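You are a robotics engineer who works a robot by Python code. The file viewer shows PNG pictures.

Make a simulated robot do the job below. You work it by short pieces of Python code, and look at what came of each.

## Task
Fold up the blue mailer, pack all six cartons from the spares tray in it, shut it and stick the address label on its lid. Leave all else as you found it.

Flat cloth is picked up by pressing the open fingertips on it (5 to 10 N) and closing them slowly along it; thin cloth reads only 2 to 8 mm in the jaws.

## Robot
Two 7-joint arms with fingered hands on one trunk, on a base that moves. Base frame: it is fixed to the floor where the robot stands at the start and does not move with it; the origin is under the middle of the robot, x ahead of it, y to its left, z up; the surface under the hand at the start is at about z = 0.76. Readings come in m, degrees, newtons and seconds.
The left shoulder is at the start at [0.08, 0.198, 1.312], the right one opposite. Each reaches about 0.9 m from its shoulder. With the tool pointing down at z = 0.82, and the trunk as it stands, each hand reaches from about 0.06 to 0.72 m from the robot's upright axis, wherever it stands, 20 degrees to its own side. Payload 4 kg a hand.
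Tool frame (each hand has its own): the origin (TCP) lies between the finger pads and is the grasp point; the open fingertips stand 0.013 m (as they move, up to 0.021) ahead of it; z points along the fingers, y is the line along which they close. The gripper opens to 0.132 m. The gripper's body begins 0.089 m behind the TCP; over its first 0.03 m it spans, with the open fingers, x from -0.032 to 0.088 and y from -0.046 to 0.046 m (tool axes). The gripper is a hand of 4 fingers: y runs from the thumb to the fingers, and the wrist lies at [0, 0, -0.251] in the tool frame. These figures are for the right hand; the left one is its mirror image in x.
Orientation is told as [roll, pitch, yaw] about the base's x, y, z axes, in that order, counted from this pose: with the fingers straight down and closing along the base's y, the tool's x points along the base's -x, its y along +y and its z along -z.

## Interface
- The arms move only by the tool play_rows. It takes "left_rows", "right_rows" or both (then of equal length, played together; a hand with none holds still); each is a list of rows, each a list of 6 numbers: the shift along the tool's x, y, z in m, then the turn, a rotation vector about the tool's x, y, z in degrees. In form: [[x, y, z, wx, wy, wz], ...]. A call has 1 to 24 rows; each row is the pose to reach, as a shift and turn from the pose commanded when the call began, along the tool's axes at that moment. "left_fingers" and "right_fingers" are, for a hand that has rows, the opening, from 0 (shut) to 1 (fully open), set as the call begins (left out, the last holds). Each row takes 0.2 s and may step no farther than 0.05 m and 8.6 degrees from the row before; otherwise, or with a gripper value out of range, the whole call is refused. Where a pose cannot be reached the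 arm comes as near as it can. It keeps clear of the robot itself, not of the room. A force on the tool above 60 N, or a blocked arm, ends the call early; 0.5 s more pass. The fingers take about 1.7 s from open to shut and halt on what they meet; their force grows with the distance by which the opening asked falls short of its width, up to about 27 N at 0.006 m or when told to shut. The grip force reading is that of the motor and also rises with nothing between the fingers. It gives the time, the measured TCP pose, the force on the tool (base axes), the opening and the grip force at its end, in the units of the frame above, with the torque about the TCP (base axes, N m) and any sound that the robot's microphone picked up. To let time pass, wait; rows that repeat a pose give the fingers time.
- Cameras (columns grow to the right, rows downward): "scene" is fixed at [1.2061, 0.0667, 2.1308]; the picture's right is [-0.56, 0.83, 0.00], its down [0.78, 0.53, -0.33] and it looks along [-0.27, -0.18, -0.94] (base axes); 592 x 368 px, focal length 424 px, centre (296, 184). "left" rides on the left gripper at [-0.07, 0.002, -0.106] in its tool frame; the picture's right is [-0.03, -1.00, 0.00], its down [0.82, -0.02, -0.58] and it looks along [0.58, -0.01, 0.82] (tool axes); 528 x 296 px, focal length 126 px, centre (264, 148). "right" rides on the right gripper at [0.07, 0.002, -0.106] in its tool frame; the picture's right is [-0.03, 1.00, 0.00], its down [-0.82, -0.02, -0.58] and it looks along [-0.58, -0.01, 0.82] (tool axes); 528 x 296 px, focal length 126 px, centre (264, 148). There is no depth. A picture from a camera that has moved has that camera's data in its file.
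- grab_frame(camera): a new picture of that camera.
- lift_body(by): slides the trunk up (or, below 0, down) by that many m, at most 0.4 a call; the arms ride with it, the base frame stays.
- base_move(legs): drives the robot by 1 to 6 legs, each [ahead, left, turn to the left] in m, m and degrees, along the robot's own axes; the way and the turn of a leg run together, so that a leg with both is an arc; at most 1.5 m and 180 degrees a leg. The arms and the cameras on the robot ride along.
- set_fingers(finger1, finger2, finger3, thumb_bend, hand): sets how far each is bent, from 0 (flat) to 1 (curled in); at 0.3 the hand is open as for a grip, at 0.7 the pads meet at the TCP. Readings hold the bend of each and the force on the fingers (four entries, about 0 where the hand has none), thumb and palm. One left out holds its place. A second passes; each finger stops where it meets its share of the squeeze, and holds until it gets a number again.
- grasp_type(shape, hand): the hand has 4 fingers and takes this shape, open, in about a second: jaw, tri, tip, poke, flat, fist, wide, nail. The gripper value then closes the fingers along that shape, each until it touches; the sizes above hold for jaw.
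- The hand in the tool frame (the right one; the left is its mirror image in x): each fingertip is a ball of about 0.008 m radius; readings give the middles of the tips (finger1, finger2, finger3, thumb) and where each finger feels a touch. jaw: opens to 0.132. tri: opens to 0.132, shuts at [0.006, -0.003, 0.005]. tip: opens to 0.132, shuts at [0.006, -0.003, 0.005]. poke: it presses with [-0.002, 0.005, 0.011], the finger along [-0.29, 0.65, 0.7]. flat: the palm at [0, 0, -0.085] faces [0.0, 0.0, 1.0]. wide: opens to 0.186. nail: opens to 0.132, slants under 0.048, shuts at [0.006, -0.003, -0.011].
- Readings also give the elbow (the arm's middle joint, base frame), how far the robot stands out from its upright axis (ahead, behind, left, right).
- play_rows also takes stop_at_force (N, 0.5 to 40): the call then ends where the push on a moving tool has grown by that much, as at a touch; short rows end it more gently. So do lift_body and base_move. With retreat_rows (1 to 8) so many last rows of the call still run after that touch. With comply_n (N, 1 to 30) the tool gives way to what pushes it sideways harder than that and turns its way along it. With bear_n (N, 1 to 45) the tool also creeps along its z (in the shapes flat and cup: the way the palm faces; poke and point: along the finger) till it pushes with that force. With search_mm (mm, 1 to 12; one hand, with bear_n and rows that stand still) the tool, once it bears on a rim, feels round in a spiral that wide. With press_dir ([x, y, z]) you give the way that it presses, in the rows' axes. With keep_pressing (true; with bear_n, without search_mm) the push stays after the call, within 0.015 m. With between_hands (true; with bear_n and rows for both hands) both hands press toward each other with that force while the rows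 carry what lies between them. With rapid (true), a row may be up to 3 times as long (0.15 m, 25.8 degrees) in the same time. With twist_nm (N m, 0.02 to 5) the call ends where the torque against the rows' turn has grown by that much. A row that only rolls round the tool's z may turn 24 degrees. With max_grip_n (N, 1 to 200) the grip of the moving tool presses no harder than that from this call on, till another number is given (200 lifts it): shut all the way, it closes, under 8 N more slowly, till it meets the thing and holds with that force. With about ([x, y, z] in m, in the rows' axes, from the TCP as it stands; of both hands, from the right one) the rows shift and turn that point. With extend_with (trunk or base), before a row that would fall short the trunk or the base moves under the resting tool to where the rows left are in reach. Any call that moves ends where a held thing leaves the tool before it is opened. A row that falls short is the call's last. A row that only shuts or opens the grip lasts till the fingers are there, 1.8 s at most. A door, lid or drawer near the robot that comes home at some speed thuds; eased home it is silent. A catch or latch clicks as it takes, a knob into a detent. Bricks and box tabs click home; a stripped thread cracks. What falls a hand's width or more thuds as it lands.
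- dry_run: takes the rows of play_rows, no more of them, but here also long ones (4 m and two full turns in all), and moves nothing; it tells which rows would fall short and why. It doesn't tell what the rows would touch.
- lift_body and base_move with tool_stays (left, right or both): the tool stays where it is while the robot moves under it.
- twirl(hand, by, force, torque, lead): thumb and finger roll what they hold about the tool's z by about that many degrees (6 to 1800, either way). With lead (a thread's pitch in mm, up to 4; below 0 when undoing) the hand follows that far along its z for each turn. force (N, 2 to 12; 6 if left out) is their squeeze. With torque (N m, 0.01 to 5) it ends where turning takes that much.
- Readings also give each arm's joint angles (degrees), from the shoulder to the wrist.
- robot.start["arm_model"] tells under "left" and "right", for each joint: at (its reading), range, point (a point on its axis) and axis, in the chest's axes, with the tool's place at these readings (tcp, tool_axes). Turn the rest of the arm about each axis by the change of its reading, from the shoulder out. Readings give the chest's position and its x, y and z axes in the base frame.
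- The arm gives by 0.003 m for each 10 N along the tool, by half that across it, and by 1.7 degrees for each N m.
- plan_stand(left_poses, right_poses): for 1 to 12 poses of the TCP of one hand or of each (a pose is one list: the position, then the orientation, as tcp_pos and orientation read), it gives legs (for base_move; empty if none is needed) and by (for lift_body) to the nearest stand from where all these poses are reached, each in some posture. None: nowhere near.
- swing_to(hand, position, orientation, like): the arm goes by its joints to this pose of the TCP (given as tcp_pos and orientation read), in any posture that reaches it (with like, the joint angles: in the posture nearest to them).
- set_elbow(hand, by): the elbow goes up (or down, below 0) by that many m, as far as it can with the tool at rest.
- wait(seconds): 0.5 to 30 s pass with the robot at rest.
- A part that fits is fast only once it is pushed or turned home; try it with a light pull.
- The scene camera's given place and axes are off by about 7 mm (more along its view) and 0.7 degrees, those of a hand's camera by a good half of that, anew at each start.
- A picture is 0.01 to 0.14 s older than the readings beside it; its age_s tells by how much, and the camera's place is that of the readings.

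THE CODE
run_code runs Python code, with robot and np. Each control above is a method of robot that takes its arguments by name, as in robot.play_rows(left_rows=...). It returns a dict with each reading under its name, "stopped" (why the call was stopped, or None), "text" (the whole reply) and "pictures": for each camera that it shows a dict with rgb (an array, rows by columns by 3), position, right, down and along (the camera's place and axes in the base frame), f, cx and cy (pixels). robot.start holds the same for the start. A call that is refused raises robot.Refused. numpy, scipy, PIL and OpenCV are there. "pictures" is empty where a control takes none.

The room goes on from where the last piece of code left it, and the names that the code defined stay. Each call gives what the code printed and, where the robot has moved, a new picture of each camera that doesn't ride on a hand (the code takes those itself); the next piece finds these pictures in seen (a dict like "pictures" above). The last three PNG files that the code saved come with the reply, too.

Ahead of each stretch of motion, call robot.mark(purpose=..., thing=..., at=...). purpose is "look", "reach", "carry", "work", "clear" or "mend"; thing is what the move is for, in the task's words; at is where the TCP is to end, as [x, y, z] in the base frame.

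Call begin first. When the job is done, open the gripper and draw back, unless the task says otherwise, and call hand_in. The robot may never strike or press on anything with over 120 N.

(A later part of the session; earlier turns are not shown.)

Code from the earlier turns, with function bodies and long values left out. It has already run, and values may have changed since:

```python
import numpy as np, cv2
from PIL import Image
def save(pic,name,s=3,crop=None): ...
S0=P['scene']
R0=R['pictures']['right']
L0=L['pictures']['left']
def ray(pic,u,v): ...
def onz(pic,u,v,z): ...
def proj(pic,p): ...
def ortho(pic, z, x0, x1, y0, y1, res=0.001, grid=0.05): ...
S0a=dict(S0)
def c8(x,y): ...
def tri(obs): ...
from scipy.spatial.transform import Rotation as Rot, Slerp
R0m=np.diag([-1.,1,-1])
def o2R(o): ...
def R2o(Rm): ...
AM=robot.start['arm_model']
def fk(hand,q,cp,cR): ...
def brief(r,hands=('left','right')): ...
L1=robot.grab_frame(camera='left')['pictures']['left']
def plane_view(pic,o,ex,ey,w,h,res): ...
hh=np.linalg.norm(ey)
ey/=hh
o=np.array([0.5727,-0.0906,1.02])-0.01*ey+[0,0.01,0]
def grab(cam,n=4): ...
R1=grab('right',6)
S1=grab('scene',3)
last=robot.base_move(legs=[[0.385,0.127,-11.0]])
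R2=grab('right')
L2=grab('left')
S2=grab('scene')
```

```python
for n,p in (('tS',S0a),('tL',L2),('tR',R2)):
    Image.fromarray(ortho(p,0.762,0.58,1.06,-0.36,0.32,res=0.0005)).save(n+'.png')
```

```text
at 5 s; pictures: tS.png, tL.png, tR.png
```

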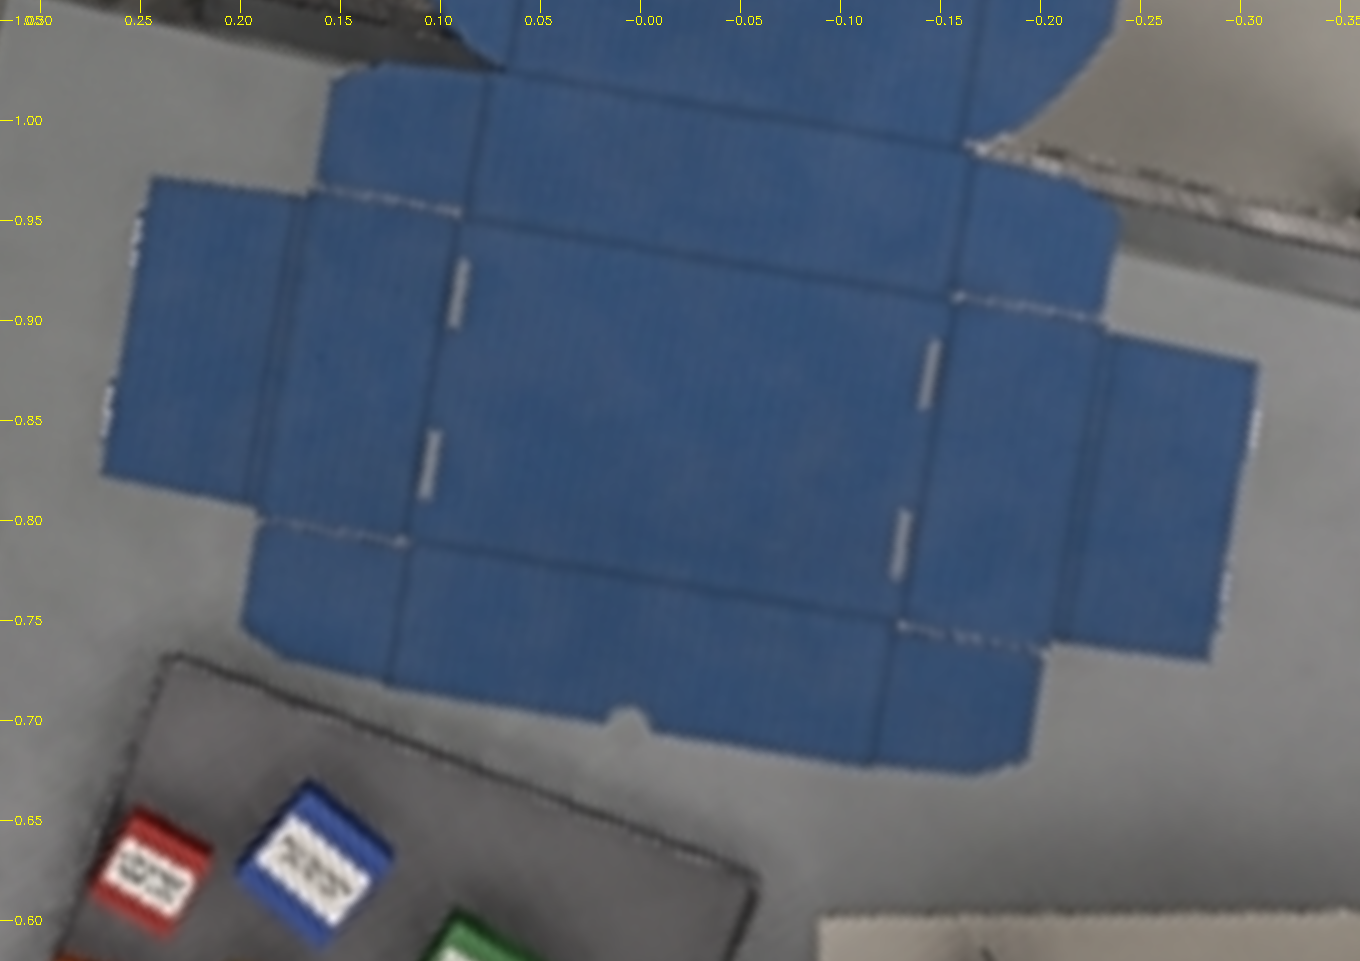

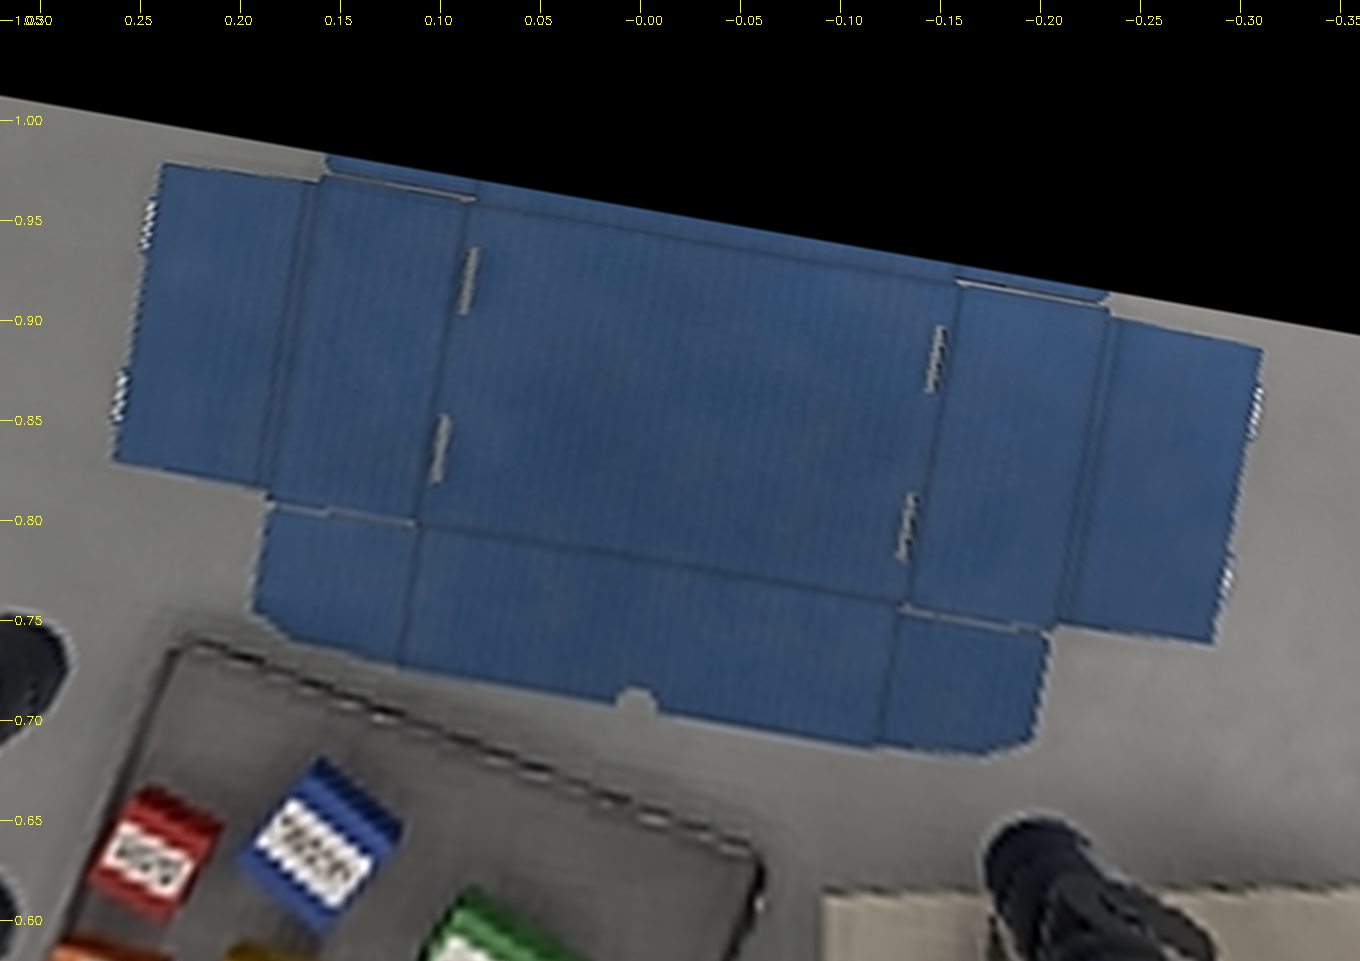

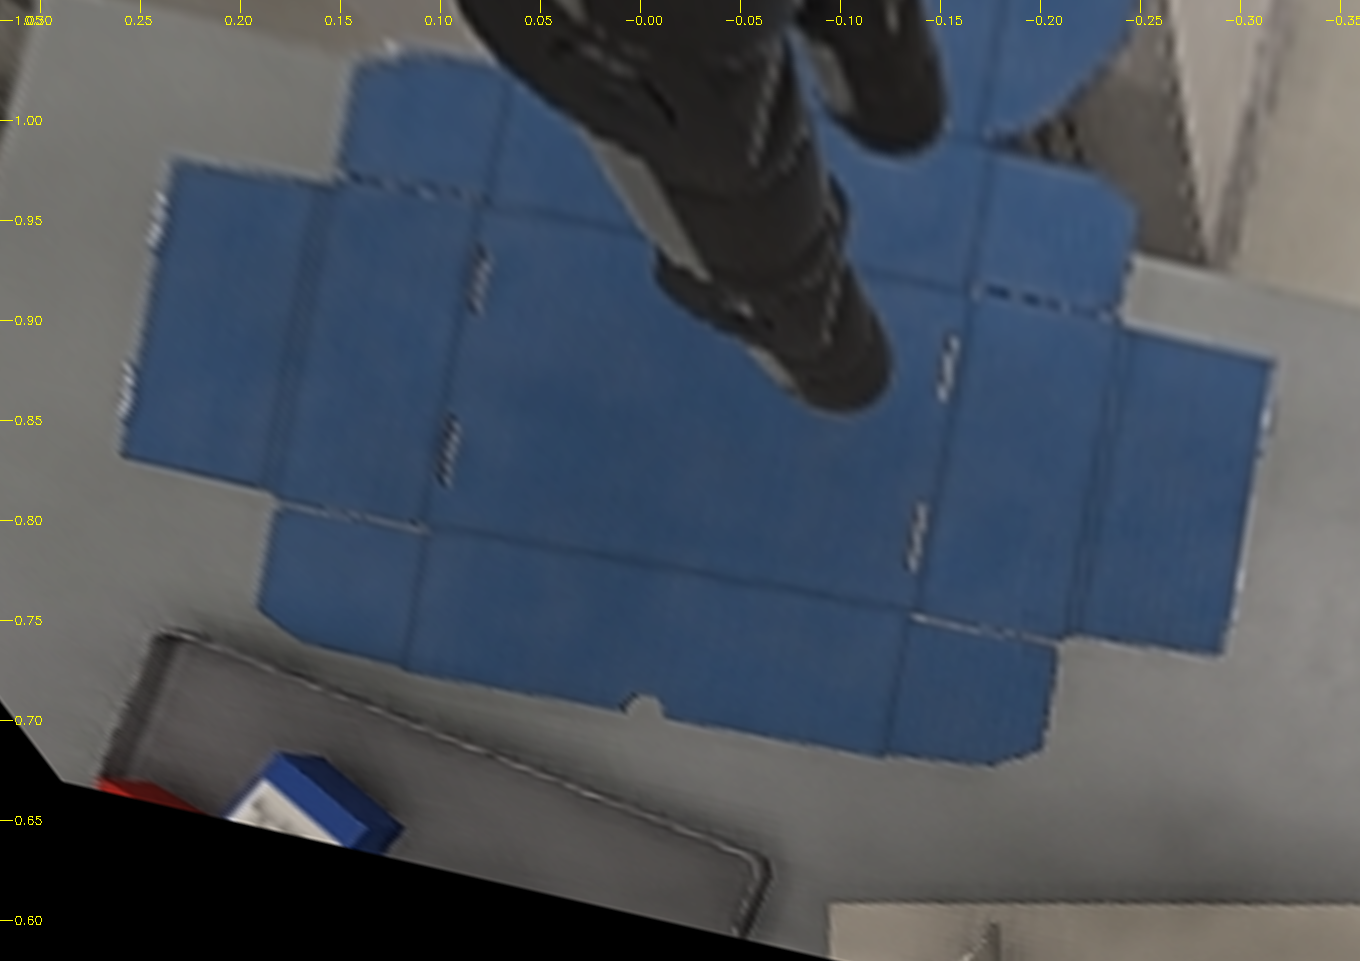

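```python
from scipy.optimize import least_squares
for p,c in ((S0,'scene'),(S0a,'scene'),(S1,'scene'),(S2,'scene'),(L0,'left'),(L1,'left'),(L2,'left'),(R0,'right'),(R1,'right'),(R2,'right')): p['cam']=c
def oxy(px,x1=1.06,y1=0.32,res=0.0005,z=0.762): return np.array([x1-px[1]*res,y1-px[0]*res,z])
O={'sL_b':[(152,177),(163,163),(173,160)],'sL_f':[(101,474),(112,461),(121,457)],'sR_b':[(1258,364),(1263,349),(1275,360)],'sR_f':[(1209,661),(1214,644),(1223,655)],
'slLB':[(459,293),(469,280),(480,279)],'slLF':[(430,465),(441,449),(449,451)],'slRB':[(930,374),(936,358),(948,368)],'slRF':[(901,544),(908,527),(917,537)],'notch':[(630,706),(637,689),(644,695)],'standc':[(818,917),(824,897),(831,903)]}
OBS=[]
for k,v in O.items():
    for pic,px in zip((S0a,L2,R2),v): OBS.append((k,pic,proj(pic,oxy(px)),0.4))
def add(k,pic,u,v,s=0.7): OBS.append((k,pic,np.array([u,v],float),s))
add('tNR',R0,517/3,46/3);add('tNR',L0,1312/3,435/3);add('tNR',R1,595/3,85/3)
add('standb',R0,1110/3,307/3);add('standb',L0,942/3,252/3);add('standb',R1,1038/3,278/3);add('standb',L2,912/3,498/3,1)
add('standb2',R0,600/3,318/3);add('standb2',R1,643/3,288/3)
add('standc2',R2,589/3,190/3);add('standc2',L2,1286/3,331/3);add('standc2',S0a,170+349/4,386/4)
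add('lab1',R2,547/3,245/3);add('lab1',L2,1421/3,318/3);add('lab1',S0a,170+299/4,358/4)
add('lab2',R2,638/3,246/3);add('lab2',L2,1342/3,313/3);add('lab2',S0a,170+355/4,413/4)
add('lab3',R2,662/3,372/3);add('lab3',L2,1479/3,155/3);add('lab3',S0a,170+254/4,494/4)
add('tNL',R1,1474/3,331/3);add('tNL',S0a,170+1365/4,846/4)
add('tFL',R2,1315/3,428/3,1);add('tFL',S0a,170+881/4,1357/4)
CAL={c:np.zeros(6) for c in ('scene','left','right')}
def fix(pic,cal=None):
    c=(cal or CAL)[pic['cam']]; raw=pic.get('raw',pic)
    A=np.stack([raw['right'],raw['down'],raw['along']],1).astype(float); A=Rot.from_matrix(A).as_matrix()
    q=dict(pic); q['raw']=raw; q['position']=np.array(raw['position'])+A@c[:3]
    A=A@Rot.from_rotvec(c[3:]).as_matrix(); q['right'],q['down'],q['along']=A.T; return q
KNOWN={}
def BA(flat=(),zt=None):
    names=sorted({o[0] for o in OBS if o[0] not in KNOWN}); X0=[tri([(p,*uv) for k,p,uv,s in OBS if k==n])[0] for n in names]
    def un(x): return {c:x[6*i:6*i+6] for i,c in enumerate(('scene','left','right'))},{**KNOWN,**dict(zip(names,x[19:].reshape(-1,3)))}
    def f(x):
        cal,X=un(x); r=[]; cache={}
        for k,p,uv,s in OBS:
            if id(p) not in cache: cache[id(p)]=fix(p,cal)
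            r+=list((proj(cache[id(p)],X[k])-uv)/s)
        r+=list(cal['scene']/np.r_[.005,.005,.01,[.008]*3])
        for c in ('left','right'): r+=list(cal[c]/np.r_[[.003]*3,[.005]*3])
        r+=[(X[k][2]-x[18])/0.0003 for k in flat]; r.append((x[18]-(zt or 0.763))/(0.0005 if zt else 0.01))
        return np.array(r)
    s=least_squares(f,np.r_[np.zeros(18),0.763,np.ravel(X0)],loss='soft_l1',x_scale=0.01)
    cal,X=un(s.x); CAL.update(cal); print('cost',s.cost,len(s.fun),'z',s.x[18]); 
    for c in CAL: print(c,CAL[c][:3]*1000,np.degrees(CAL[c][3:]))
    return X
FL=['sL_b','sL_f','sR_b','sR_f','slLB','slLF','slRB','slRF','notch']
X=BA(FL)
for k,v in X.items(): print(k,v)
cen=np.mean([X[k] for k in ('slLB','slLF','slRB','slRF')],0); vv=(X['sL_b']+X['sL_f']-X['sR_b']-X['sR_f'])/2
print(cen,np.linalg.norm(vv),np.degrees(np.arctan2(-vv[0],vv[1])))
```

```text
cost 7.190650703328746 138 z 0.7550783078925739
scene [-3.1227  0.522  -6.5395] [-0.0872 -0.1837  0.1994]
left [0.1224 0.1672 0.6041] [-0.1774 -0.0952  0.2107]
right [-0.0009 -0.2941 -0.9288] [ 0.0008  0.0427 -0.3843]
lab1 [ 0.6402 -0.5391  0.8293]
lab2 [ 0.6582 -0.4644  0.8292]
lab3 [ 0.7706 -0.4924  0.8264]
notch [0.7109 0.0018 0.7551]
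sL_b [0.9793 0.2411 0.7551]
sL_f [0.8291 0.2671 0.7551]
sR_b [ 0.8829 -0.3168  0.7551]
sR_f [ 0.7331 -0.2916  0.7551]
slLB [0.9198 0.0861 0.7551]
slLF [0.8336 0.1012 0.7551]
slRB [ 0.8787 -0.1509  0.7551]
slRF [ 0.7927 -0.1361  0.7551]
standb [ 0.4146 -0.0939  0.7589]
standb2 [ 0.4175 -0.5216  0.7552]
standc [ 0.6055 -0.0934  0.7554]
standc2 [ 0.6062 -0.5167  0.7543]
tFL [1.0718 0.3135 0.7541]
tNL [0.4875 0.4557 0.7452]
tNR [ 0.2523 -0.5249  0.7463]
[ 0.8562 -0.0249  0.7551] 0.566557739700407 -9.779606002039678
at 5 s; pictures: none, as the robot has not moved
```

```python
import json
BOX=dict(c=np.array([0.8562,-0.0249,0.755]),a=-9.8)
def Rz(a): return Rot.from_euler('z',a,degrees=True).as_matrix()
def Rx(a): return Rot.from_euler('x',a,degrees=True).as_matrix()
def Ry(a): return Rot.from_euler('y',a,degrees=True).as_matrix()
def B(u,v,w): return BOX['c']+Rz(BOX['a'])@np.array([u,v,w],float)
def toB(p): return (np.asarray(p)-BOX['c'])@Rz(BOX['a'])
def RB(yaw=0,fwd=0,left=0):
    # hand yaw in box frame; then fingers tilted to point forward (+u) by fwd and to the left (+v) by left
    return Rz(BOX['a'])@Rx(left)@Ry(-fwd)@Rz(yaw)@R0m
def meas(h,r=None):
    r=r or last; return np.array(r[h+'_tcp_pos']),o2R(r[h+'_orientation'])
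cmd={h:meas(h) for h in ('left','right')}
def sync(*hs):
    for h in hs or ('left','right'): cmd[h]=meas(h)
def ang(Ra,Rb): return np.degrees(Rot.from_matrix(Ra.T@Rb).magnitude())
def dense(start,wps,tip=None,blend=0.0):
    # wps: list of (point, R); point is the place of the tool-frame point tip
    tip=np.zeros(3) if tip is None else np.array(tip,float)
    pts=[(start[0]+start[1]@tip,start[1])]+[(np.array(p,float),Rm) for p,Rm in wps]
    Ps=[pts[0][0]];Qs=[pts[0][1]]
    for (p0,A),(p1,Bm) in zip(pts[:-1],pts[1:]):
        n=max(2,int(np.linalg.norm(p1-p0)/0.001+ang(A,Bm)/0.3)); rv=Rot.from_matrix(A.T@Bm).as_rotvec()
        for t in np.arange(1,n+1)/n: Ps.append(p0+(p1-p0)*t); Qs.append(A@Rot.from_rotvec(rv*t).as_matrix())
    Ps=np.array(Ps);Qs=np.array(Qs)
    if blend>0:
        k=int(blend/0.001); P2=Ps.copy(); Q2=Qs.copy()
        for i in range(len(Ps)):
            w=min(k,i,len(Ps)-1-i)
            if w>0: P2[i]=Ps[i-w:i+w+1].mean(0); Q2[i]=Rot.from_matrix(Qs[i-w:i+w+1]).mean().as_matrix()
        Ps,Qs=P2,Q2
    return Ps-Qs@tip,Qs
def cost(D,step,rs):
    Ps,Qs=D; dp=np.linalg.norm(np.diff(Ps,axis=0),axis=1)/step
    dr=np.degrees((Rot.from_matrix(Qs[:-1]).inv()*Rot.from_matrix(Qs[1:])).magnitude())/rs
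    return np.r_[0,np.cumsum(np.maximum(dp,dr)+1e-9)]
def sample(D,c,n,ease):
    t=np.arange(1,n+1); w=np.ones(n)
    if ease and n>=4: w[0]=0.6; w[-1]=0.45; w[-2]=0.85
    s=np.cumsum(w)/w.sum()*c[-1]; idx=np.clip(np.searchsorted(c,s-1e-12),0,len(c)-1)
    return [(D[0][i],D[1][i]) for i in idx]
def torows(start,poses):
    p0,A=start; return [[float(x) for x in np.r_[A.T@(p-p0),np.degrees(Rot.from_matrix(A.T@Rm).as_rotvec())]] for p,Rm in poses]
def plan(left=None,right=None,lt=None,rt=None,step=0.042,rs=7.8,blend=0.0,ease=True,hold=0,n=None):
    D={h:dense(cmd[h],w,t,blend) for h,w,t in (('left',left,lt),('right',right,rt)) if w}
    C={h:cost(D[h],step,rs) for h in D}; m=max(c[-1] for c in C.values())
    if n is None: n=max(1,int(np.ceil(m+(1.1 if ease and m>2.9 else 0))))
    return {h:sample(D[h],C[h],n,ease and m>2.9)+[(D[h][0][-1],D[h][1][-1])]*hold for h in D}
def run(pl,lf=None,rf=None,quiet=False,**kw):
    global last
    n=len(next(iter(pl.values()))); parts=int(np.ceil(n/24)); sz=int(np.ceil(n/parts))
    for i in range(0,n,sz):
        a={h+'_rows':torows(cmd[h],pl[h][i:i+sz]) for h in pl}
        if i==0:
            if lf is not None: a['left_fingers']=float(lf)
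            if rf is not None: a['right_fingers']=float(rf)
        last=robot.play_rows(**a,**kw)
        for h in pl: cmd[h]=pl[h][min(i+sz,n)-1]
        if last['stopped'] or 'bear_n' in kw or 'comply_n' in kw:
            sync(*pl.keys())
            if last['stopped']: break
    if not quiet: st(tuple(pl.keys()))
    return last
def st(hands=('left','right')):
    r=last; head=r['text'].split('time_s')[0].strip(); tail=[l for l in r['text'].split('\n') if ':' not in l or 'sound' in l or 'heard' in l]
    print('t',r['time_s'],'stopped:',r['stopped'],'| chest z',r['chest position'][2],'|',head,tail)
    for h in hands:
        p,Rm=meas(h); print(' ',h,'B',toB(p),'err mm',((p-cmd[h][0])@Rz(BOX['a'])*1000).round(1),'%.1fdeg'%ang(Rm,cmd[h][1]),'F_B',(np.array(r[h+'_wrist_force'])@Rz(BOX['a'])).round(1),'open',r[h+'_opening'],'gf',r[h+'_grasp_force'],'ff',r[h+'_finger forces'],'q',r[h+'_joint angles'])
    if 'right' in hands: print('  board clearance %.3f'%clear_board(fk('right',r['right_joint angles'],*chest())[0]))
def chest(dz=0): return np.array(last['chest position'])+[0,0,dz],np.array(last['chest axes']).T
BD=np.array([[0.4146+t*0.155,y,0.755+t*0.265] for t in np.linspace(0.4,1,13) for y in np.linspace(-0.094,-0.52,44)])
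def clear_board(pts):
    best=9
    for a,b,rad in ((pts[2],pts[3],0.065),(pts[3],pts[4],0.06),(pts[4],pts[5],0.052),(pts[5],pts[5]+(pts[7]-pts[5])*0.62,0.055)):
        d=b-a; t=np.clip((BD-a)@d/(d@d),0,1); best=min(best,np.linalg.norm(BD-a-t[:,None]*d,axis=1).min()-rad)
    return best
def ik(h,p,Rm,q0,dz=0):
    rg=np.array(AM[h]['range']); q0=np.clip(q0,rg[:,0]+.01,rg[:,1]-.01); ch=chest(dz)
    def f(q):
        pts,T=fk(h,q,*ch); return np.r_[(pts[-1]-p)*1000,np.degrees(Rot.from_matrix(T@Rm.T).as_rotvec())*3,(q-q0)*0.02]
    s=least_squares(f,q0,bounds=(rg[:,0],rg[:,1]),max_nfev=60); return s.x,np.linalg.norm(s.fun[:3]),np.linalg.norm(s.fun[3:6])/3
def check(pl,dz=0,dry=True):
    for h in pl:
        q=np.array(last[h+'_joint angles']); worst=[0,0,9]
        for p,Rm in pl[h]:
            q,ep,er=ik(h,p,Rm,q,dz); worst=[max(worst[0],ep),max(worst[1],er),min(worst[2],clear_board(fk(h,q,*chest(dz))[0]))]
        print(h,len(pl[h]),'rows; ik err',np.round(worst,3),'q end',q.round(0))
    if dry:
        n=len(next(iter(pl.values()))); idx=np.unique(np.linspace(0,n-1,min(n,24)).round().astype(int))
        print(robot.dry_run(**{h+'_rows':torows(cmd[h],[pl[h][i] for i in idx]) for h in pl})['text'])
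for h in ('left','right'):
    pts,T=fk(h,last[h+'_joint angles'],*chest()); print(pts[-1]-meas(h)[0],ang(T,meas(h)[1]))
pl=plan(left=[(B(-0.135,0.05,0.07),RB(90))],right=[(B(-0.04,-0.2,0.27),RB(0,0,8)),(B(0.03,-0.045,0.05),RB(0,0,20))],blend=0.08)
check(pl)
```

```text
[-0.0009  0.0003  0.0011] 0.16780418477303105
[-0.0017  0.0001  0.0014] 0.13557987408664504
left 13 rows; ik err [0.003 0.002 0.16 ] q end [-34. -14.  17.  92. 141. 116.  -3.]
right 13 rows; ik err [4.215 3.745 0.011] q end [ -8.  23. -12.  76. 164. 104.  63.]
right hand would fall short: row 12, 13 (row 12: joint 5 at its end (1 is at the shoulder); short by 0.011 m and 1.0 degrees; another posture of the arm reaches the last pose; with extend_with the robot looks for a place from which the rows are in reach)
left fingertips at the last pose, as now bent (base frame): [[0.66, 0.078, 0.821], [0.654, 0.042, 0.821], [0.799, 0.017, 0.821], [0.806, 0.052, 0.821]]
right fingertips at the last pose, as now bent (base frame): [[0.87, -0.001, 0.827], [0.905, -0.007, 0.827], [0.882, -0.144, 0.777], [0.846, -0.138, 0.777]]
at 5 s; pictures: scene
```

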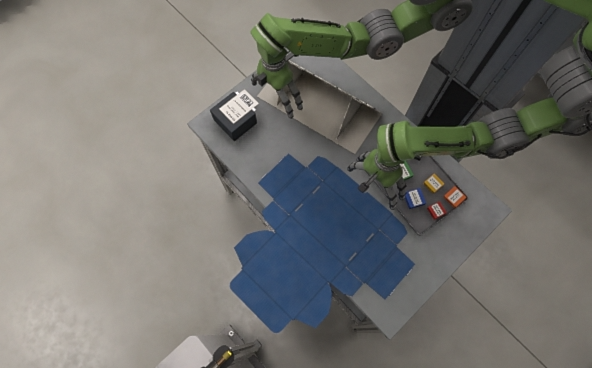

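```python
def ik3(h,p,Rm,j3,sgn=-1,dz=0):
    rg=np.array(AM[h]['range']); ch=chest(dz); best=None; idx=[0,1,3,4,5,6]
    for j7 in (-120,0,120):
        q=np.array([0,0,j3,70,40 if sgn<0 else 140,110*sgn,j7],float)
        def f(x):
            q[idx]=x; pts,T=fk(h,q,*ch); return np.r_[(pts[-1]-p)*1000,np.degrees(Rot.from_matrix(T@Rm.T).as_rotvec())*3]
        s=least_squares(f,q[idx],bounds=(rg[idx,0],rg[idx,1]),max_nfev=60); q[idx]=s.x
        if best is None or s.cost<best[1]: best=(q.copy(),s.cost)
        if s.cost<0.01: break
    return best
def sweep(h,p,Rm,dz=0,j3s=(-10,10,30,50,70,90),sgn=-1):
    for j3 in j3s:
        q,c=ik3(h,p,Rm,j3,sgn,dz); pts=fk(h,q,*chest(dz))[0]
        if c<1: print('  ',q.round(0),'elbow',pts[3].round(3),'clear %.3f'%clear_board(pts))
print('R hold'); sweep('right',B(0.03,-0.045,0.0),RB(0,0,20))
print('R hold vertical'); sweep('right',B(0.03,-0.045,0.0),RB(0,0,0))
print('R hold high'); sweep('right',B(0.03,-0.045,0.1),RB(0,0,20))
print('L nail'); sweep('left',B(-0.135,0.05,0.0),RB(90))
print('L nail tilted'); sweep('left',B(-0.135,0.05,0.0),RB(90,30))
print('R side'); sweep('right',B(0.0,-0.27,0.0),RB(0,0,20))
print('R back'); sweep('right',B(0.15,-0.13,-0.01),RB(0,0,40))
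print('L back'); sweep('left',B(0.15,0.13,-0.01),RB(180,0,-40))
```

```text
R hold
   [ -7.  25. -10.  59.  46. -87. -66.] elbow [ 0.582 -0.134  1.112] clear 0.021
   [ -7.  16.  10.  46.  46. -85. -67.] elbow [ 0.586 -0.135  1.12 ] clear 0.029
   [ -7.  10.  30.  26.  44. -78. -72.] elbow [ 0.6   -0.136  1.147] clear 0.052
R hold vertical
   [-18.  27. -10.  59.  27. -90. -48.] elbow [ 0.593 -0.104  1.117] clear 0.034
   [-18.  18.  10.  46.  26. -88. -49.] elbow [ 0.597 -0.104  1.127] clear 0.042
   [-18.  13.  30.  26.  23. -81. -51.] elbow [ 0.61  -0.103  1.154] clear 0.066
R hold high
   [  -7.   20.  -10.   85.   57. -114.  -46.] elbow [ 0.558 -0.132  1.101] clear 0.015
   [  -7.   11.   10.   73.   57. -112.  -48.] elbow [ 0.558 -0.132  1.108] clear 0.021
   [  -7.    2.   30.   58.   54. -107.  -51.] elbow [ 0.559 -0.132  1.126] clear 0.036
   [  -7.   -5.   50.   39.   51. -100.  -57.] elbow [ 0.565 -0.133  1.157] clear 0.061
   [ -7.  -7.  70.  12.  47. -88. -65.] elbow [ 0.58  -0.134  1.207] clear 0.097
L nail
   [ -34.    1.  -10.   93.   31. -100. -114.] elbow [0.521 0.259 1.078] clear 0.161
   [ -34.   -9.   10.   81.   30.  -99. -115.] elbow [0.522 0.258 1.084] clear 0.161
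   [ -34.  -18.   30.   67.   28.  -94. -116.] elbow [0.525 0.255 1.101] clear 0.161
   [ -34.  -26.   50.   50.   26.  -87. -119.] elbow [0.532 0.247 1.127] clear 0.161
   [ -34.  -31.   70.   27.   22.  -77. -123.] elbow [0.546 0.234 1.165] clear 0.161
L nail tilted
   [-53. -13. -10.  98.  -9. -71. -95.] elbow [0.485 0.327 1.085] clear 0.118
   [-53. -22.  10.  87.  -9. -69. -95.] elbow [0.486 0.325 1.09 ] clear 0.118
   [-53. -32.  30.  73. -11. -66. -94.] elbow [0.489 0.319 1.106] clear 0.118
   [-53. -40.  50.  56. -15. -61. -92.] elbow [0.494 0.307 1.13 ] clear 0.118
   [-53. -47.  70.  36. -21. -53. -89.] elbow [0.504 0.287 1.162] clear 0.118
   [-53. -47.  90.   5. -31. -43. -82.] elbow [0.521 0.251 1.204] clear 0.118
R side
   [ 24.  27. -10.  55.  48. -98. -90.] elbow [ 0.567 -0.215  1.119] clear 0.010
   [ 24.  19.  10.  41.  47. -95. -92.] elbow [ 0.571 -0.217  1.129] clear 0.017
   [ 24.  14.  30.  19.  44. -87. -97.] elbow [ 0.586 -0.228  1.16 ] clear 0.038
R back
L back
at 5 s; pictures: none, as the robot has not moved
```

```python
def simswing(h,q1):
    q0=np.array(last[h+'_joint angles']); Ps=[];cl=9
    for t in np.linspace(0,1,30):
        pts,T=fk(h,q0+(np.array(q1)-q0)*t,*chest()); Ps.append(pts[-1]); cl=min(cl,clear_board(pts))
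    Ps=np.array(Ps); d=Ps[-1]-Ps[0]; t=np.clip((Ps-Ps[0])@d/(d@d),0,1)
    print(h,'end',Ps[-1],R2o(T).round(1),'dev %.3f'%np.linalg.norm(Ps-Ps[0]-t[:,None]*d,axis=1).max(),'minz %.3f'%Ps[:,2].min(),'clear %.3f'%cl,'y range',Ps[:,1].min().round(3),Ps[:,1].max().round(3))
    return Ps[-1],R2o(T)
qR=[10,-15,78,28,60,-35,-55]; qL=[-18,-25,75,40,45,-35,-120]
for q in ([10,-15,78,28,60,-35,-55],[8,-12,78,32,55,-45,-55],[8,-8,78,32,55,-30,-55]): simswing('right',q)
for q in ([-18,-25,75,40,45,-35,-120],[-18,-20,75,42,40,-40,-120],[-18,-15,75,40,40,-30,-120]): simswing('left',q)
```

```text
right end [ 1.0723 -0.2676  1.104 ] [ 72.2  -8.9 -84.5] dev 0.303 minz 1.080 clear 0.111 y range -0.572 -0.268
right end [ 1.0837 -0.2375  1.1378] [ 68.7 -19.1 -75.1] dev 0.328 minz 1.081 clear 0.130 y range -0.57 -0.238
right end [ 1.1114 -0.276   1.2292] [ 83.8 -16.2 -89. ] dev 0.308 minz 1.082 clear 0.139 y range -0.571 -0.276
left end [ 1.0019 -0.0965  1.046 ] [  2.7  65.9 134.4] dev 0.303 minz 1.046 clear 0.230 y range -0.1 0.168
left end [ 1.0262 -0.1057  1.0961] [-18.4  65.9 112.7] dev 0.301 minz 1.072 clear 0.230 y range -0.113 0.166
left end [ 1.0639 -0.1137  1.1671] [-22.1  77.  113.9] dev 0.274 minz 1.072 clear 0.230 y range -0.114 0.166
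at 5 s; pictures: none, as the robot has not moved
```

```python
for j5 in (80,100,120,140):
  for j6 in (-25,-40):
    print(j5,j6,end=' '); simswing('right',[20,-15,80,30,j5,j6,-j5])
for j5 in (80,100,120):
  for j6 in (-25,-40):
    print(j5,j6,end=' '); simswing('left',[-10,-25,80,40,j5,j6,-j5-60])
```

```text
80 -25 right end [ 1.0488 -0.3943  1.2013] [  88.6  -13.4 -100.6] dev 0.267 minz 1.080 clear 0.118 y range -0.597 -0.338
80 -40 right end [ 1.0514 -0.3436  1.1758] [ 82.4 -19.9 -86.6] dev 0.293 minz 1.080 clear 0.118 y range -0.597 -0.338
100 -25 right end [ 1.0483 -0.3898  1.2332] [  96.1  -14.7 -101.5] dev 0.243 minz 1.079 clear 0.118 y range -0.59 -0.338
100 -40 right end [ 1.0525 -0.3339  1.2242] [ 94.2 -23.4 -88.7] dev 0.269 minz 1.080 clear 0.118 y range -0.59 -0.334
120 -25 right end [ 1.042  -0.3949  1.2643] [ 103.6  -15.5 -105. ] dev 0.217 minz 1.078 clear 0.118 y range -0.577 -0.338
120 -40 right end [ 1.0446 -0.3387  1.2727] [106.8 -25.7 -95.5] dev 0.243 minz 1.078 clear 0.118 y range -0.579 -0.338
140 -25 right end [ 1.0308 -0.4088  1.291 ] [ 110.2  -15.3 -110.7] dev 0.190 minz 1.076 clear 0.118 y range -0.559 -0.338
140 -40 right end [ 1.0286 -0.3576  1.3155] [ 118.5  -25.5 -105.9] dev 0.217 minz 1.077 clear 0.118 y range -0.563 -0.338
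80 -25 left end [ 1.0668 -0.0481  1.1828] [  85.4   73.2 -136.7] dev 0.204 minz 1.070 clear 0.230 y range -0.048 0.166
80 -40 left end [ 1.0278 -0.0806  1.1573] [  54.2   77.7 -179. ] dev 0.237 minz 1.071 clear 0.230 y range -0.081 0.159
100 -25 left end [ 1.063  -0.0504  1.2146] [ 111.5   73.6 -112.5] dev 0.183 minz 1.069 clear 0.230 y range -0.05 0.145
100 -40 left end [ 1.0207 -0.0873  1.2057] [ 120.4   82.3 -115.9] dev 0.215 minz 1.070 clear 0.230 y range -0.087 0.139
120 -25 left end [ 1.0632 -0.0423  1.2457] [133.7  70.8 -89.8] dev 0.164 minz 1.068 clear 0.230 y range -0.042 0.122
120 -40 left end [ 1.0198 -0.078   1.2542] [167.7  74.5 -67.8] dev 0.194 minz 1.069 clear 0.230 y range -0.078 0.118
at 5 s; pictures: none, as the robot has not moved
```

```python
qR=[22,-15,80,30,142,-25,-135]; qL=[-10,-25,80,40,103,-26,-158]
pR,oR=simswing('right',qR); pL,oL=simswing('left',qL)
robot.mark(purpose='reach',thing='blue mailer',at=pR.tolist())
last=robot.swing_to(hand='right',position=pR.tolist(),orientation=oR.tolist(),like=qR); sync(); st()
if last['right_joint angles'][5]<0:
    robot.mark(purpose='reach',thing='blue mailer',at=pL.tolist())
    last=robot.swing_to(hand='left',position=pL.tolist(),orientation=oL.tolist(),like=qL); sync(); st()
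```

```text
right end [ 1.0189 -0.4312  1.2933] [ 110.3   -8.6 -110.8] dev 0.186 minz 1.076 clear 0.117 y range -0.566 -0.338
left end [ 1.0601 -0.0526  1.2193] [ 110.2   69.3 -115. ] dev 0.182 minz 1.069 clear 0.230 y range -0.053 0.141
Traceback (most recent call last):
  File "code14", line 5, in <module>
    last=robot.swing_to(hand='right',position=pR.tolist(),orientation=oR.tolist(),like=qR); sync(); st()
Refused: it found no way there; nothing moved
at 5 s; pictures: scene
```

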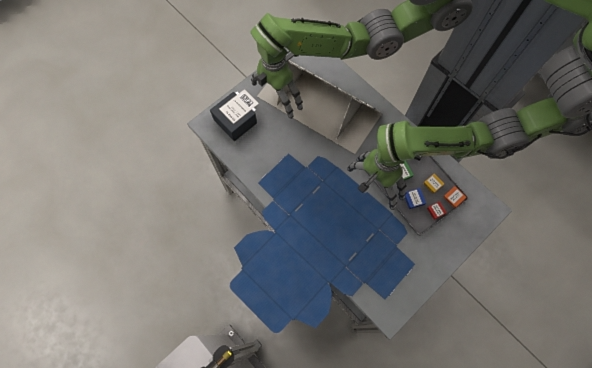

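```python
def jpath(h,qs,m=14):
    q0=np.array(last[h+'_joint angles']); out=[]
    qs=[q0]+[np.array(q,float) for q in qs]
    for a,b in zip(qs[:-1],qs[1:]):
        for t in np.arange(1,m+1)/m:
            pts,T=fk(h,a+(b-a)*t,*chest()); out.append((pts[-1],T))
    return out
qRe,_=ik3('right',B(0.03,-0.045,0.10),RB(0,0,25),55); qLe,_=ik3('left',B(-0.12,0.07,0.12),RB(90,10,-25),60)
print(qRe,qLe)
for j5 in (70,90,120,150):
    qm=(np.array(last['right_joint angles'])*0.4+qRe*0.6); qm[5]=0; s=qm[4]+qm[6]; qm[4]=j5; qm[6]=s-j5
    w=jpath('right',[qm,qRe],12); print(j5,robot.dry_run(right_rows=torows(cmd['right'],w))['text'].split('\n')[0])
for j5 in (60,90,120):
    qm=(np.array(last['left_joint angles'])*0.4+qLe*0.6); qm[5]=0; s=qm[4]+qm[6]; qm[4]=j5; qm[6]=s-j5
    w=jpath('left',[qm,qLe],12); print(j5,robot.dry_run(left_rows=torows(cmd['left'],w))['text'].split('\n')[0])
```

```text
[ -3.8276  -5.7257  55.      31.4367  54.7169 -96.7311 -62.7694] [ -11.7595  -51.9783   60.       78.7635   47.1255  -84.8923 -144.0221]
70 right hand would fall short: row 11, 12, 13, 14, 15, 16, 17, 18, 19, 20, 21, 22, 23, 24 (row 11: the arm is stretched; short by 0.047 m and 220.0 degrees; another posture of the arm reaches the last pose; with extend_with the robot looks for a place from which the rows are in reach)
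90 right hand would fall short: row 11, 12, 13, 14, 15, 16, 17, 18, 19, 20, 21, 22, 23, 24 (row 11: the arm is stretched; short by 0.043 m and 213.0 degrees; another posture of the arm reaches the last pose; with extend_with the robot looks for a place from which the rows are in reach)
120 right hand would fall short: row 10, 11, 12, 13, 14, 15, 16, 17, 18, 19, 20, 21, 22, 23, 24 (row 10: joint 5 at its end (1 is at the shoulder); short by 0.022 m and 130.0 degrees; another posture of the arm reaches the last pose; with extend_with the robot looks for a place from which the rows are in reach)
150 right hand would fall short: row 10, 11, 12, 13, 14, 15, 16, 17, 18, 19, 20, 21, 22, 23, 24 (row 10: joint 5 at its end (1 is at the shoulder); short by 0.019 m and 127.0 degrees; another posture of the arm reaches the last pose; with extend_with the robot looks for a place from which the rows are in reach)
60 left hand would fall short: row 13, 14, 15, 16, 17, 18, 19, 20, 21, 22, 23, 24 (row 13: joint 5 at its end (1 is at the shoulder); short by 0.01 m and 110.0 degrees; another posture of the arm reaches the last pose; with extend_with the robot looks for a place from which the rows are in reach)
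90 left hand would fall short: row 13, 14, 15, 16, 17, 18, 19, 20, 21, 22, 23, 24 (row 13: joint 5 at its end (1 is at the shoulder); short by 0.008 m and 111.0 degrees; another posture of the arm reaches the last pose; with extend_with the robot looks for a place from which the rows are in reach)
120 left hand would fall short: row 13, 14, 15, 16, 17, 18, 19, 20, 21, 22, 23, 24 (row 13: joint 5 at its end (1 is at the shoulder); short by 0.006 m and 112.0 degrees; another posture of the arm reaches the last pose; with extend_with the robot looks for a place from which the rows are in reach)
at 5 s; pictures: scene
```

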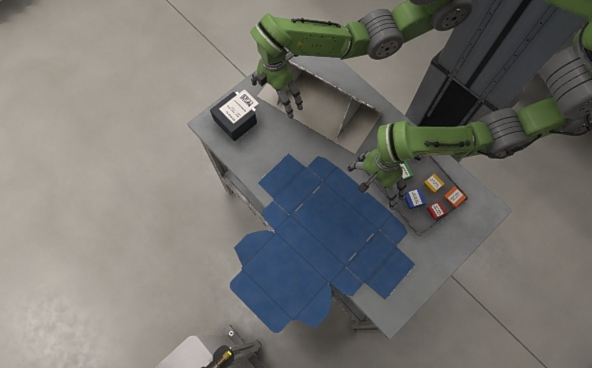

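```python
def simswing2(h,q0,q1):
    q0=np.array(q0,float); Ps=[];cl=9; ts=np.linspace(0,1,30)
    for t in ts:
        pts,T=fk(h,q0+(np.array(q1)-q0)*t,*chest()); Ps.append(pts[-1]); cl=min(cl,clear_board(pts))
    Ps=np.array(Ps); d=Ps[-1]-Ps[0]; t=np.clip((Ps-Ps[0])@d/(d@d),0,1)
    print(h,Ps[0],'->',Ps[-1],R2o(T).round(1),'dev %.3f %.3f'%(np.linalg.norm(Ps-Ps[0]-t[:,None]*d,axis=1).max(),np.linalg.norm(Ps-Ps[0]-ts[:,None]*d,axis=1).max()),'minz %.3f'%Ps[:,2].min(),'clear %.3f'%cl)
    return Ps[-1],R2o(T)
qRa=[12,-25,85,45,125,60,-70]; qRb=[4,-15,78,40,60,-60,-55]
qLa=[-18,-35,85,55,115,60,-150]; qLb=[-14,-35,78,55,45,-60,-130]
simswing2('right',qRa,qRb); simswing2('left',qLa,qLb)
wl=[(lambda r:(r[0][-1],r[1]))(fk('left',qLa,*chest()))]; wr=[(lambda r:(r[0][-1],r[1]))(fk('right',qRa,*chest()))]
pl=plan(left=wl,right=wr); check(pl)
```

```text
right [ 0.9242 -0.4692  1.1493] -> [ 1.0615 -0.1547  1.1414] [ 64.  -21.2 -59.2] dev 0.177 0.178 minz 1.141 clear 0.126
left [1.0607 0.1256 1.159 ] -> [ 0.9522 -0.0489  1.0396] [-24.7  49.5  95.3] dev 0.168 0.179 minz 1.040 clear 0.277
left 21 rows; ik err [0.001 0.001 0.235] q end [ -18.  -28.   71.   67.  117.   64. -156.]
right 21 rows; ik err [0.001 0.001 0.119] q end [ 12. -23.  80.  50. 125.  62. -72.]
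every row is in reach
left fingertips at the last pose, as now bent (base frame): [[1.091, 0.108, 1.227], [1.086, 0.143, 1.229], [1.035, 0.146, 1.09], [1.04, 0.111, 1.088]]
right fingertips at the last pose, as now bent (base frame): [[0.87, -0.521, 1.173], [0.859, -0.511, 1.14], [0.977, -0.424, 1.126], [0.989, -0.434, 1.159]]
at 5 s; pictures: scene
```

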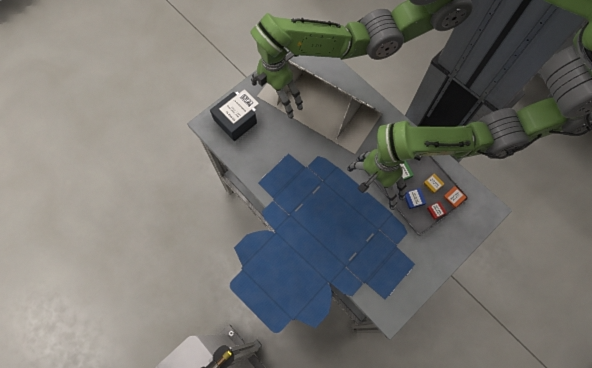

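```python
qRa=[16,-25,85,45,125,50,-20]; qRb=[10,-15,78,38,60,-55,-50]
qLa=[-14,-35,85,55,115,50,-125]; qLb=[-4,-35,78,52,45,-55,-125]
simswing2('right',qRa,qRb); simswing2('left',qLa,qLb)
fkp=lambda h,q:(lambda r:(r[0][-1],r[1]))(fk(h,q,*chest()))
pl=plan(left=[fkp('left',qLa)],right=[fkp('right',qRa)]); check(pl,dry=False)
d=robot.dry_run(**{h+'_rows':torows(cmd[h],pl[h]) for h in pl})['text']; print(d)
if d.startswith('every row'):
    robot.mark(purpose='reach',thing='blue mailer',at=pl['right'][-1][0].tolist())
    run(pl,rf=0.0)
    for h,qb in (('right',qRb),('left',qLb)):
        qa=np.array(last[h+'_joint angles']); p,o=simswing2(h,qa,qb)
        robot.mark(purpose='reach',thing='blue mailer',at=p.tolist())
        try:
            last=robot.swing_to(hand=h,position=p.tolist(),orientation=o.tolist(),like=qb); sync(); st()
        except robot.Refused as e: print(h,e); break
```

```text
right [ 0.9202 -0.5035  1.1806] -> [ 1.0608 -0.2277  1.1388] [ 67.1 -14.5 -71.3] dev 0.149 0.150 minz 1.139 clear 0.124
left [1.0816 0.1436 1.1884] -> [1.0051 0.0322 1.0282] [-16.2  53.5 117.7] dev 0.120 0.151 minz 1.028 clear 0.288
left 16 rows; ik err [0.001 0.001 0.239] q end [ -14.  -24.   63.   74.  119.   57. -136.]
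right 16 rows; ik err [0.001 0.001 0.091] q end [ 16. -16.  64.  66. 128.  58. -29.]
every row is in reach
left fingertips at the last pose, as now bent (base frame): [[1.1, 0.152, 1.263], [1.093, 0.186, 1.252], [1.068, 0.138, 1.114], [1.075, 0.104, 1.125]]
right fingertips at the last pose, as now bent (base frame): [[0.858, -0.536, 1.148], [0.873, -0.517, 1.122], [0.982, -0.478, 1.214], [0.967, -0.497, 1.24]]
t 9.5 stopped: None | chest z 1.4186 |  []
  left B [0.1909 0.2047 0.434 ] err mm [-2.4  0.2  0.6] 0.3deg F_B [-0.2  0.4 -0.1] open 0.132 gf 0.1 ff [0.0, 0.0, 0.1, 0.0, 0.1, 0.0] q [-14.1, -24.5, 62.7, 75.8, 119.4, 57.4, -136.6]
  right B [ 0.142  -0.4609  0.428 ] err mm [-2.5 -0.1  2.4] 0.4deg F_B [-0.1 -0.1  0. ] open 0.0219 gf 0.2 ff [0.0, 0.1, 0.0, 0.0, 0.1, 0.0] q [16.1, -15.5, 61.3, 68.9, 128.5, 58.6, -30.9]
  board clearance 0.088
right [ 0.9172 -0.5017  1.1853] -> [ 1.0603 -0.2275  1.1404] [ 67.2 -14.5 -71.3] dev 0.165 0.168 minz 1.140 clear 0.088
t 12.3 stopped: None | chest z 1.4284 |  []
  left B [0.1912 0.2052 0.4341] err mm [0. 0. 0.] 0.0deg F_B [-0.3  0.   0.3] open 0.132 gf 0.0 ff [0.0, 0.0, 0.0, 0.0, 0.1, 0.1] q [-14.0, -22.0, 56.7, 79.3, 119.4, 57.4, -136.7]
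  right B [ 0.236  -0.1651  0.3834] err mm [0. 0. 0.] 0.0deg F_B [-0.7 -0.1  0.6] open 0.0 gf 27.2 ff [0.1, 0.0, 0.0, 0.0, 0.0, 0.0] q [9.9, -14.4, 74.1, 41.5, 59.8, -55.0, -49.7]
  board clearance 0.126
left [1.077  0.1451 1.1906] -> [1.0043 0.0314 1.0395] [-16.2  53.5 117.7] dev 0.128 0.169 minz 1.040 clear 0.274
t 15.1 stopped: None | chest z 1.43 |  []
  left B [0.1348 0.0807 0.2826] err mm [0. 0. 0.] 0.0deg F_B [-0.8 -0.6  0.2] open 0.132 gf 0.1 ff [0.1, 0.0, 0.0, 0.0, 0.0, 0.0] q [-4.0, -34.5, 75.6, 54.6, 45.1, -55.7, -124.7]
  right B [ 0.2356 -0.1648  0.3837] err mm [0. 0. 0.] 0.0deg F_B [ 0.3  0.2 -0.7] open 0.0 gf 26.7 ff [0.1, 0.1, 0.1, 0.0, 0.0, 0.0] q [9.9, -14.5, 74.0, 41.5, 59.7, -54.9, -49.7]
  board clearance 0.127
at 15 s; pictures: scene
```

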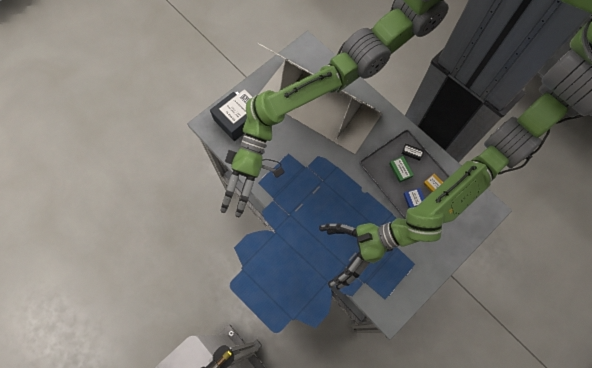

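```python
L3=grab('left'); R3=grab('right'); L3['cam']='left'; R3['cam']='right'
_grab=grab
def grab(cam,n=3):
    p=_grab(cam,n); p['cam']=cam; return fix(p)
pl=plan(left=[(B(-0.135,0.06,0.06),RB(90))],right=[(B(0.03,-0.045,0.04),RB(0,0,20))]); check(pl)
```

```text
left 12 rows; ik err [0.001 0.    0.168] q end [ -32.  -39.   73.   41.   26.  -89. -120.]
right 12 rows; ik err [0.002 0.001 0.073] q end [ -7.   4.  45.  20.  44. -80. -71.]
every row is in reach
left fingertips at the last pose, as now bent (base frame): [[0.664, 0.085, 0.812], [0.658, 0.05, 0.812], [0.804, 0.025, 0.812], [0.81, 0.061, 0.812]]
right fingertips at the last pose, as now bent (base frame): [[0.861, -0.068, 0.794], [0.897, -0.072, 0.793], [0.895, -0.082, 0.79], [0.86, -0.076, 0.791]]
at 15 s; pictures: scene
```

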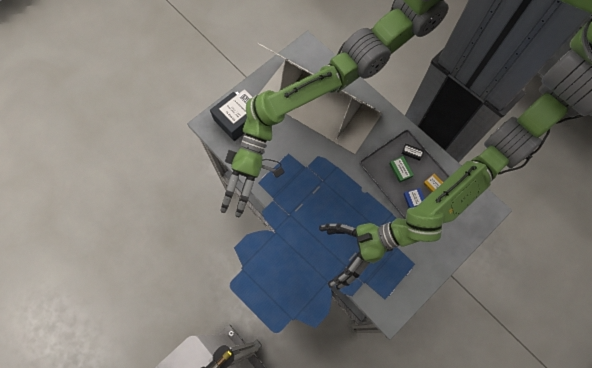

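```python
robot.mark(purpose='reach',thing='blue mailer',at=B(-0.135,0.06,0.06).tolist())
last=robot.grasp_type(shape='nail',hand='left'); print(last['left_fingertips'],last['left_bend'],last['left_opening'])
run(pl,lf=0.30)
print(last['left_fingertips'],last['left_bend'],last['right_fingertips'],last['right_bend'])
L4=grab('left'); R4=grab('right'); S4=grab('scene'); last4=last
save(L4,'l.png',3); save(R4,'r.png',3); save(S4,'s.png',5,(230,100,450,300))
```

```text
[[-0.0182, 0.0736, 0.0043], [0.0188, 0.0736, 0.0042], [0.0177, -0.0744, 0.0048], [-0.0183, -0.0744, 0.0058]] [0.3, 0.3, 0.3, 0.3] 0.132
t 18.8 stopped: None | chest z 1.43 |  []
  left B [-0.134   0.0606  0.0611] err mm [1.  0.6 1.1] 0.4deg F_B [ 0.8 -0.5 -0.3] open 0.0389 gf 0.0 ff [0.1, 0.0, 0.0, 0.0, 0.0, 0.0] q [-32.0, -39.5, 72.1, 43.3, 26.5, -90.0, -119.5]
  right B [ 0.0297 -0.0457  0.0398] err mm [-0.3 -0.7 -0.2] 0.1deg F_B [-0.1  0.2 -0.6] open 0.0 gf 27.2 ff [0.0, 0.0, 0.0, 0.0, 0.1, 0.0] q [-6.5, 3.2, 44.7, 20.9, 44.6, -81.1, -70.1]
  board clearance 0.073
[[-0.0182, 0.0273, -0.0111], [0.018, 0.0272, -0.0111], [0.0179, -0.027, -0.0112], [-0.0177, -0.028, -0.0106]] [0.63, 0.63, 0.63, 0.47] [[0.0176, 0.004, 0.0038], [-0.018, 0.0053, 0.0056], [-0.0184, -0.0045, 0.005], [0.0183, -0.0055, 0.0039]] [0.72, 0.71, 0.71, 0.71]
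at 19 s; pictures: scene, l.png, r.png, s.png
```

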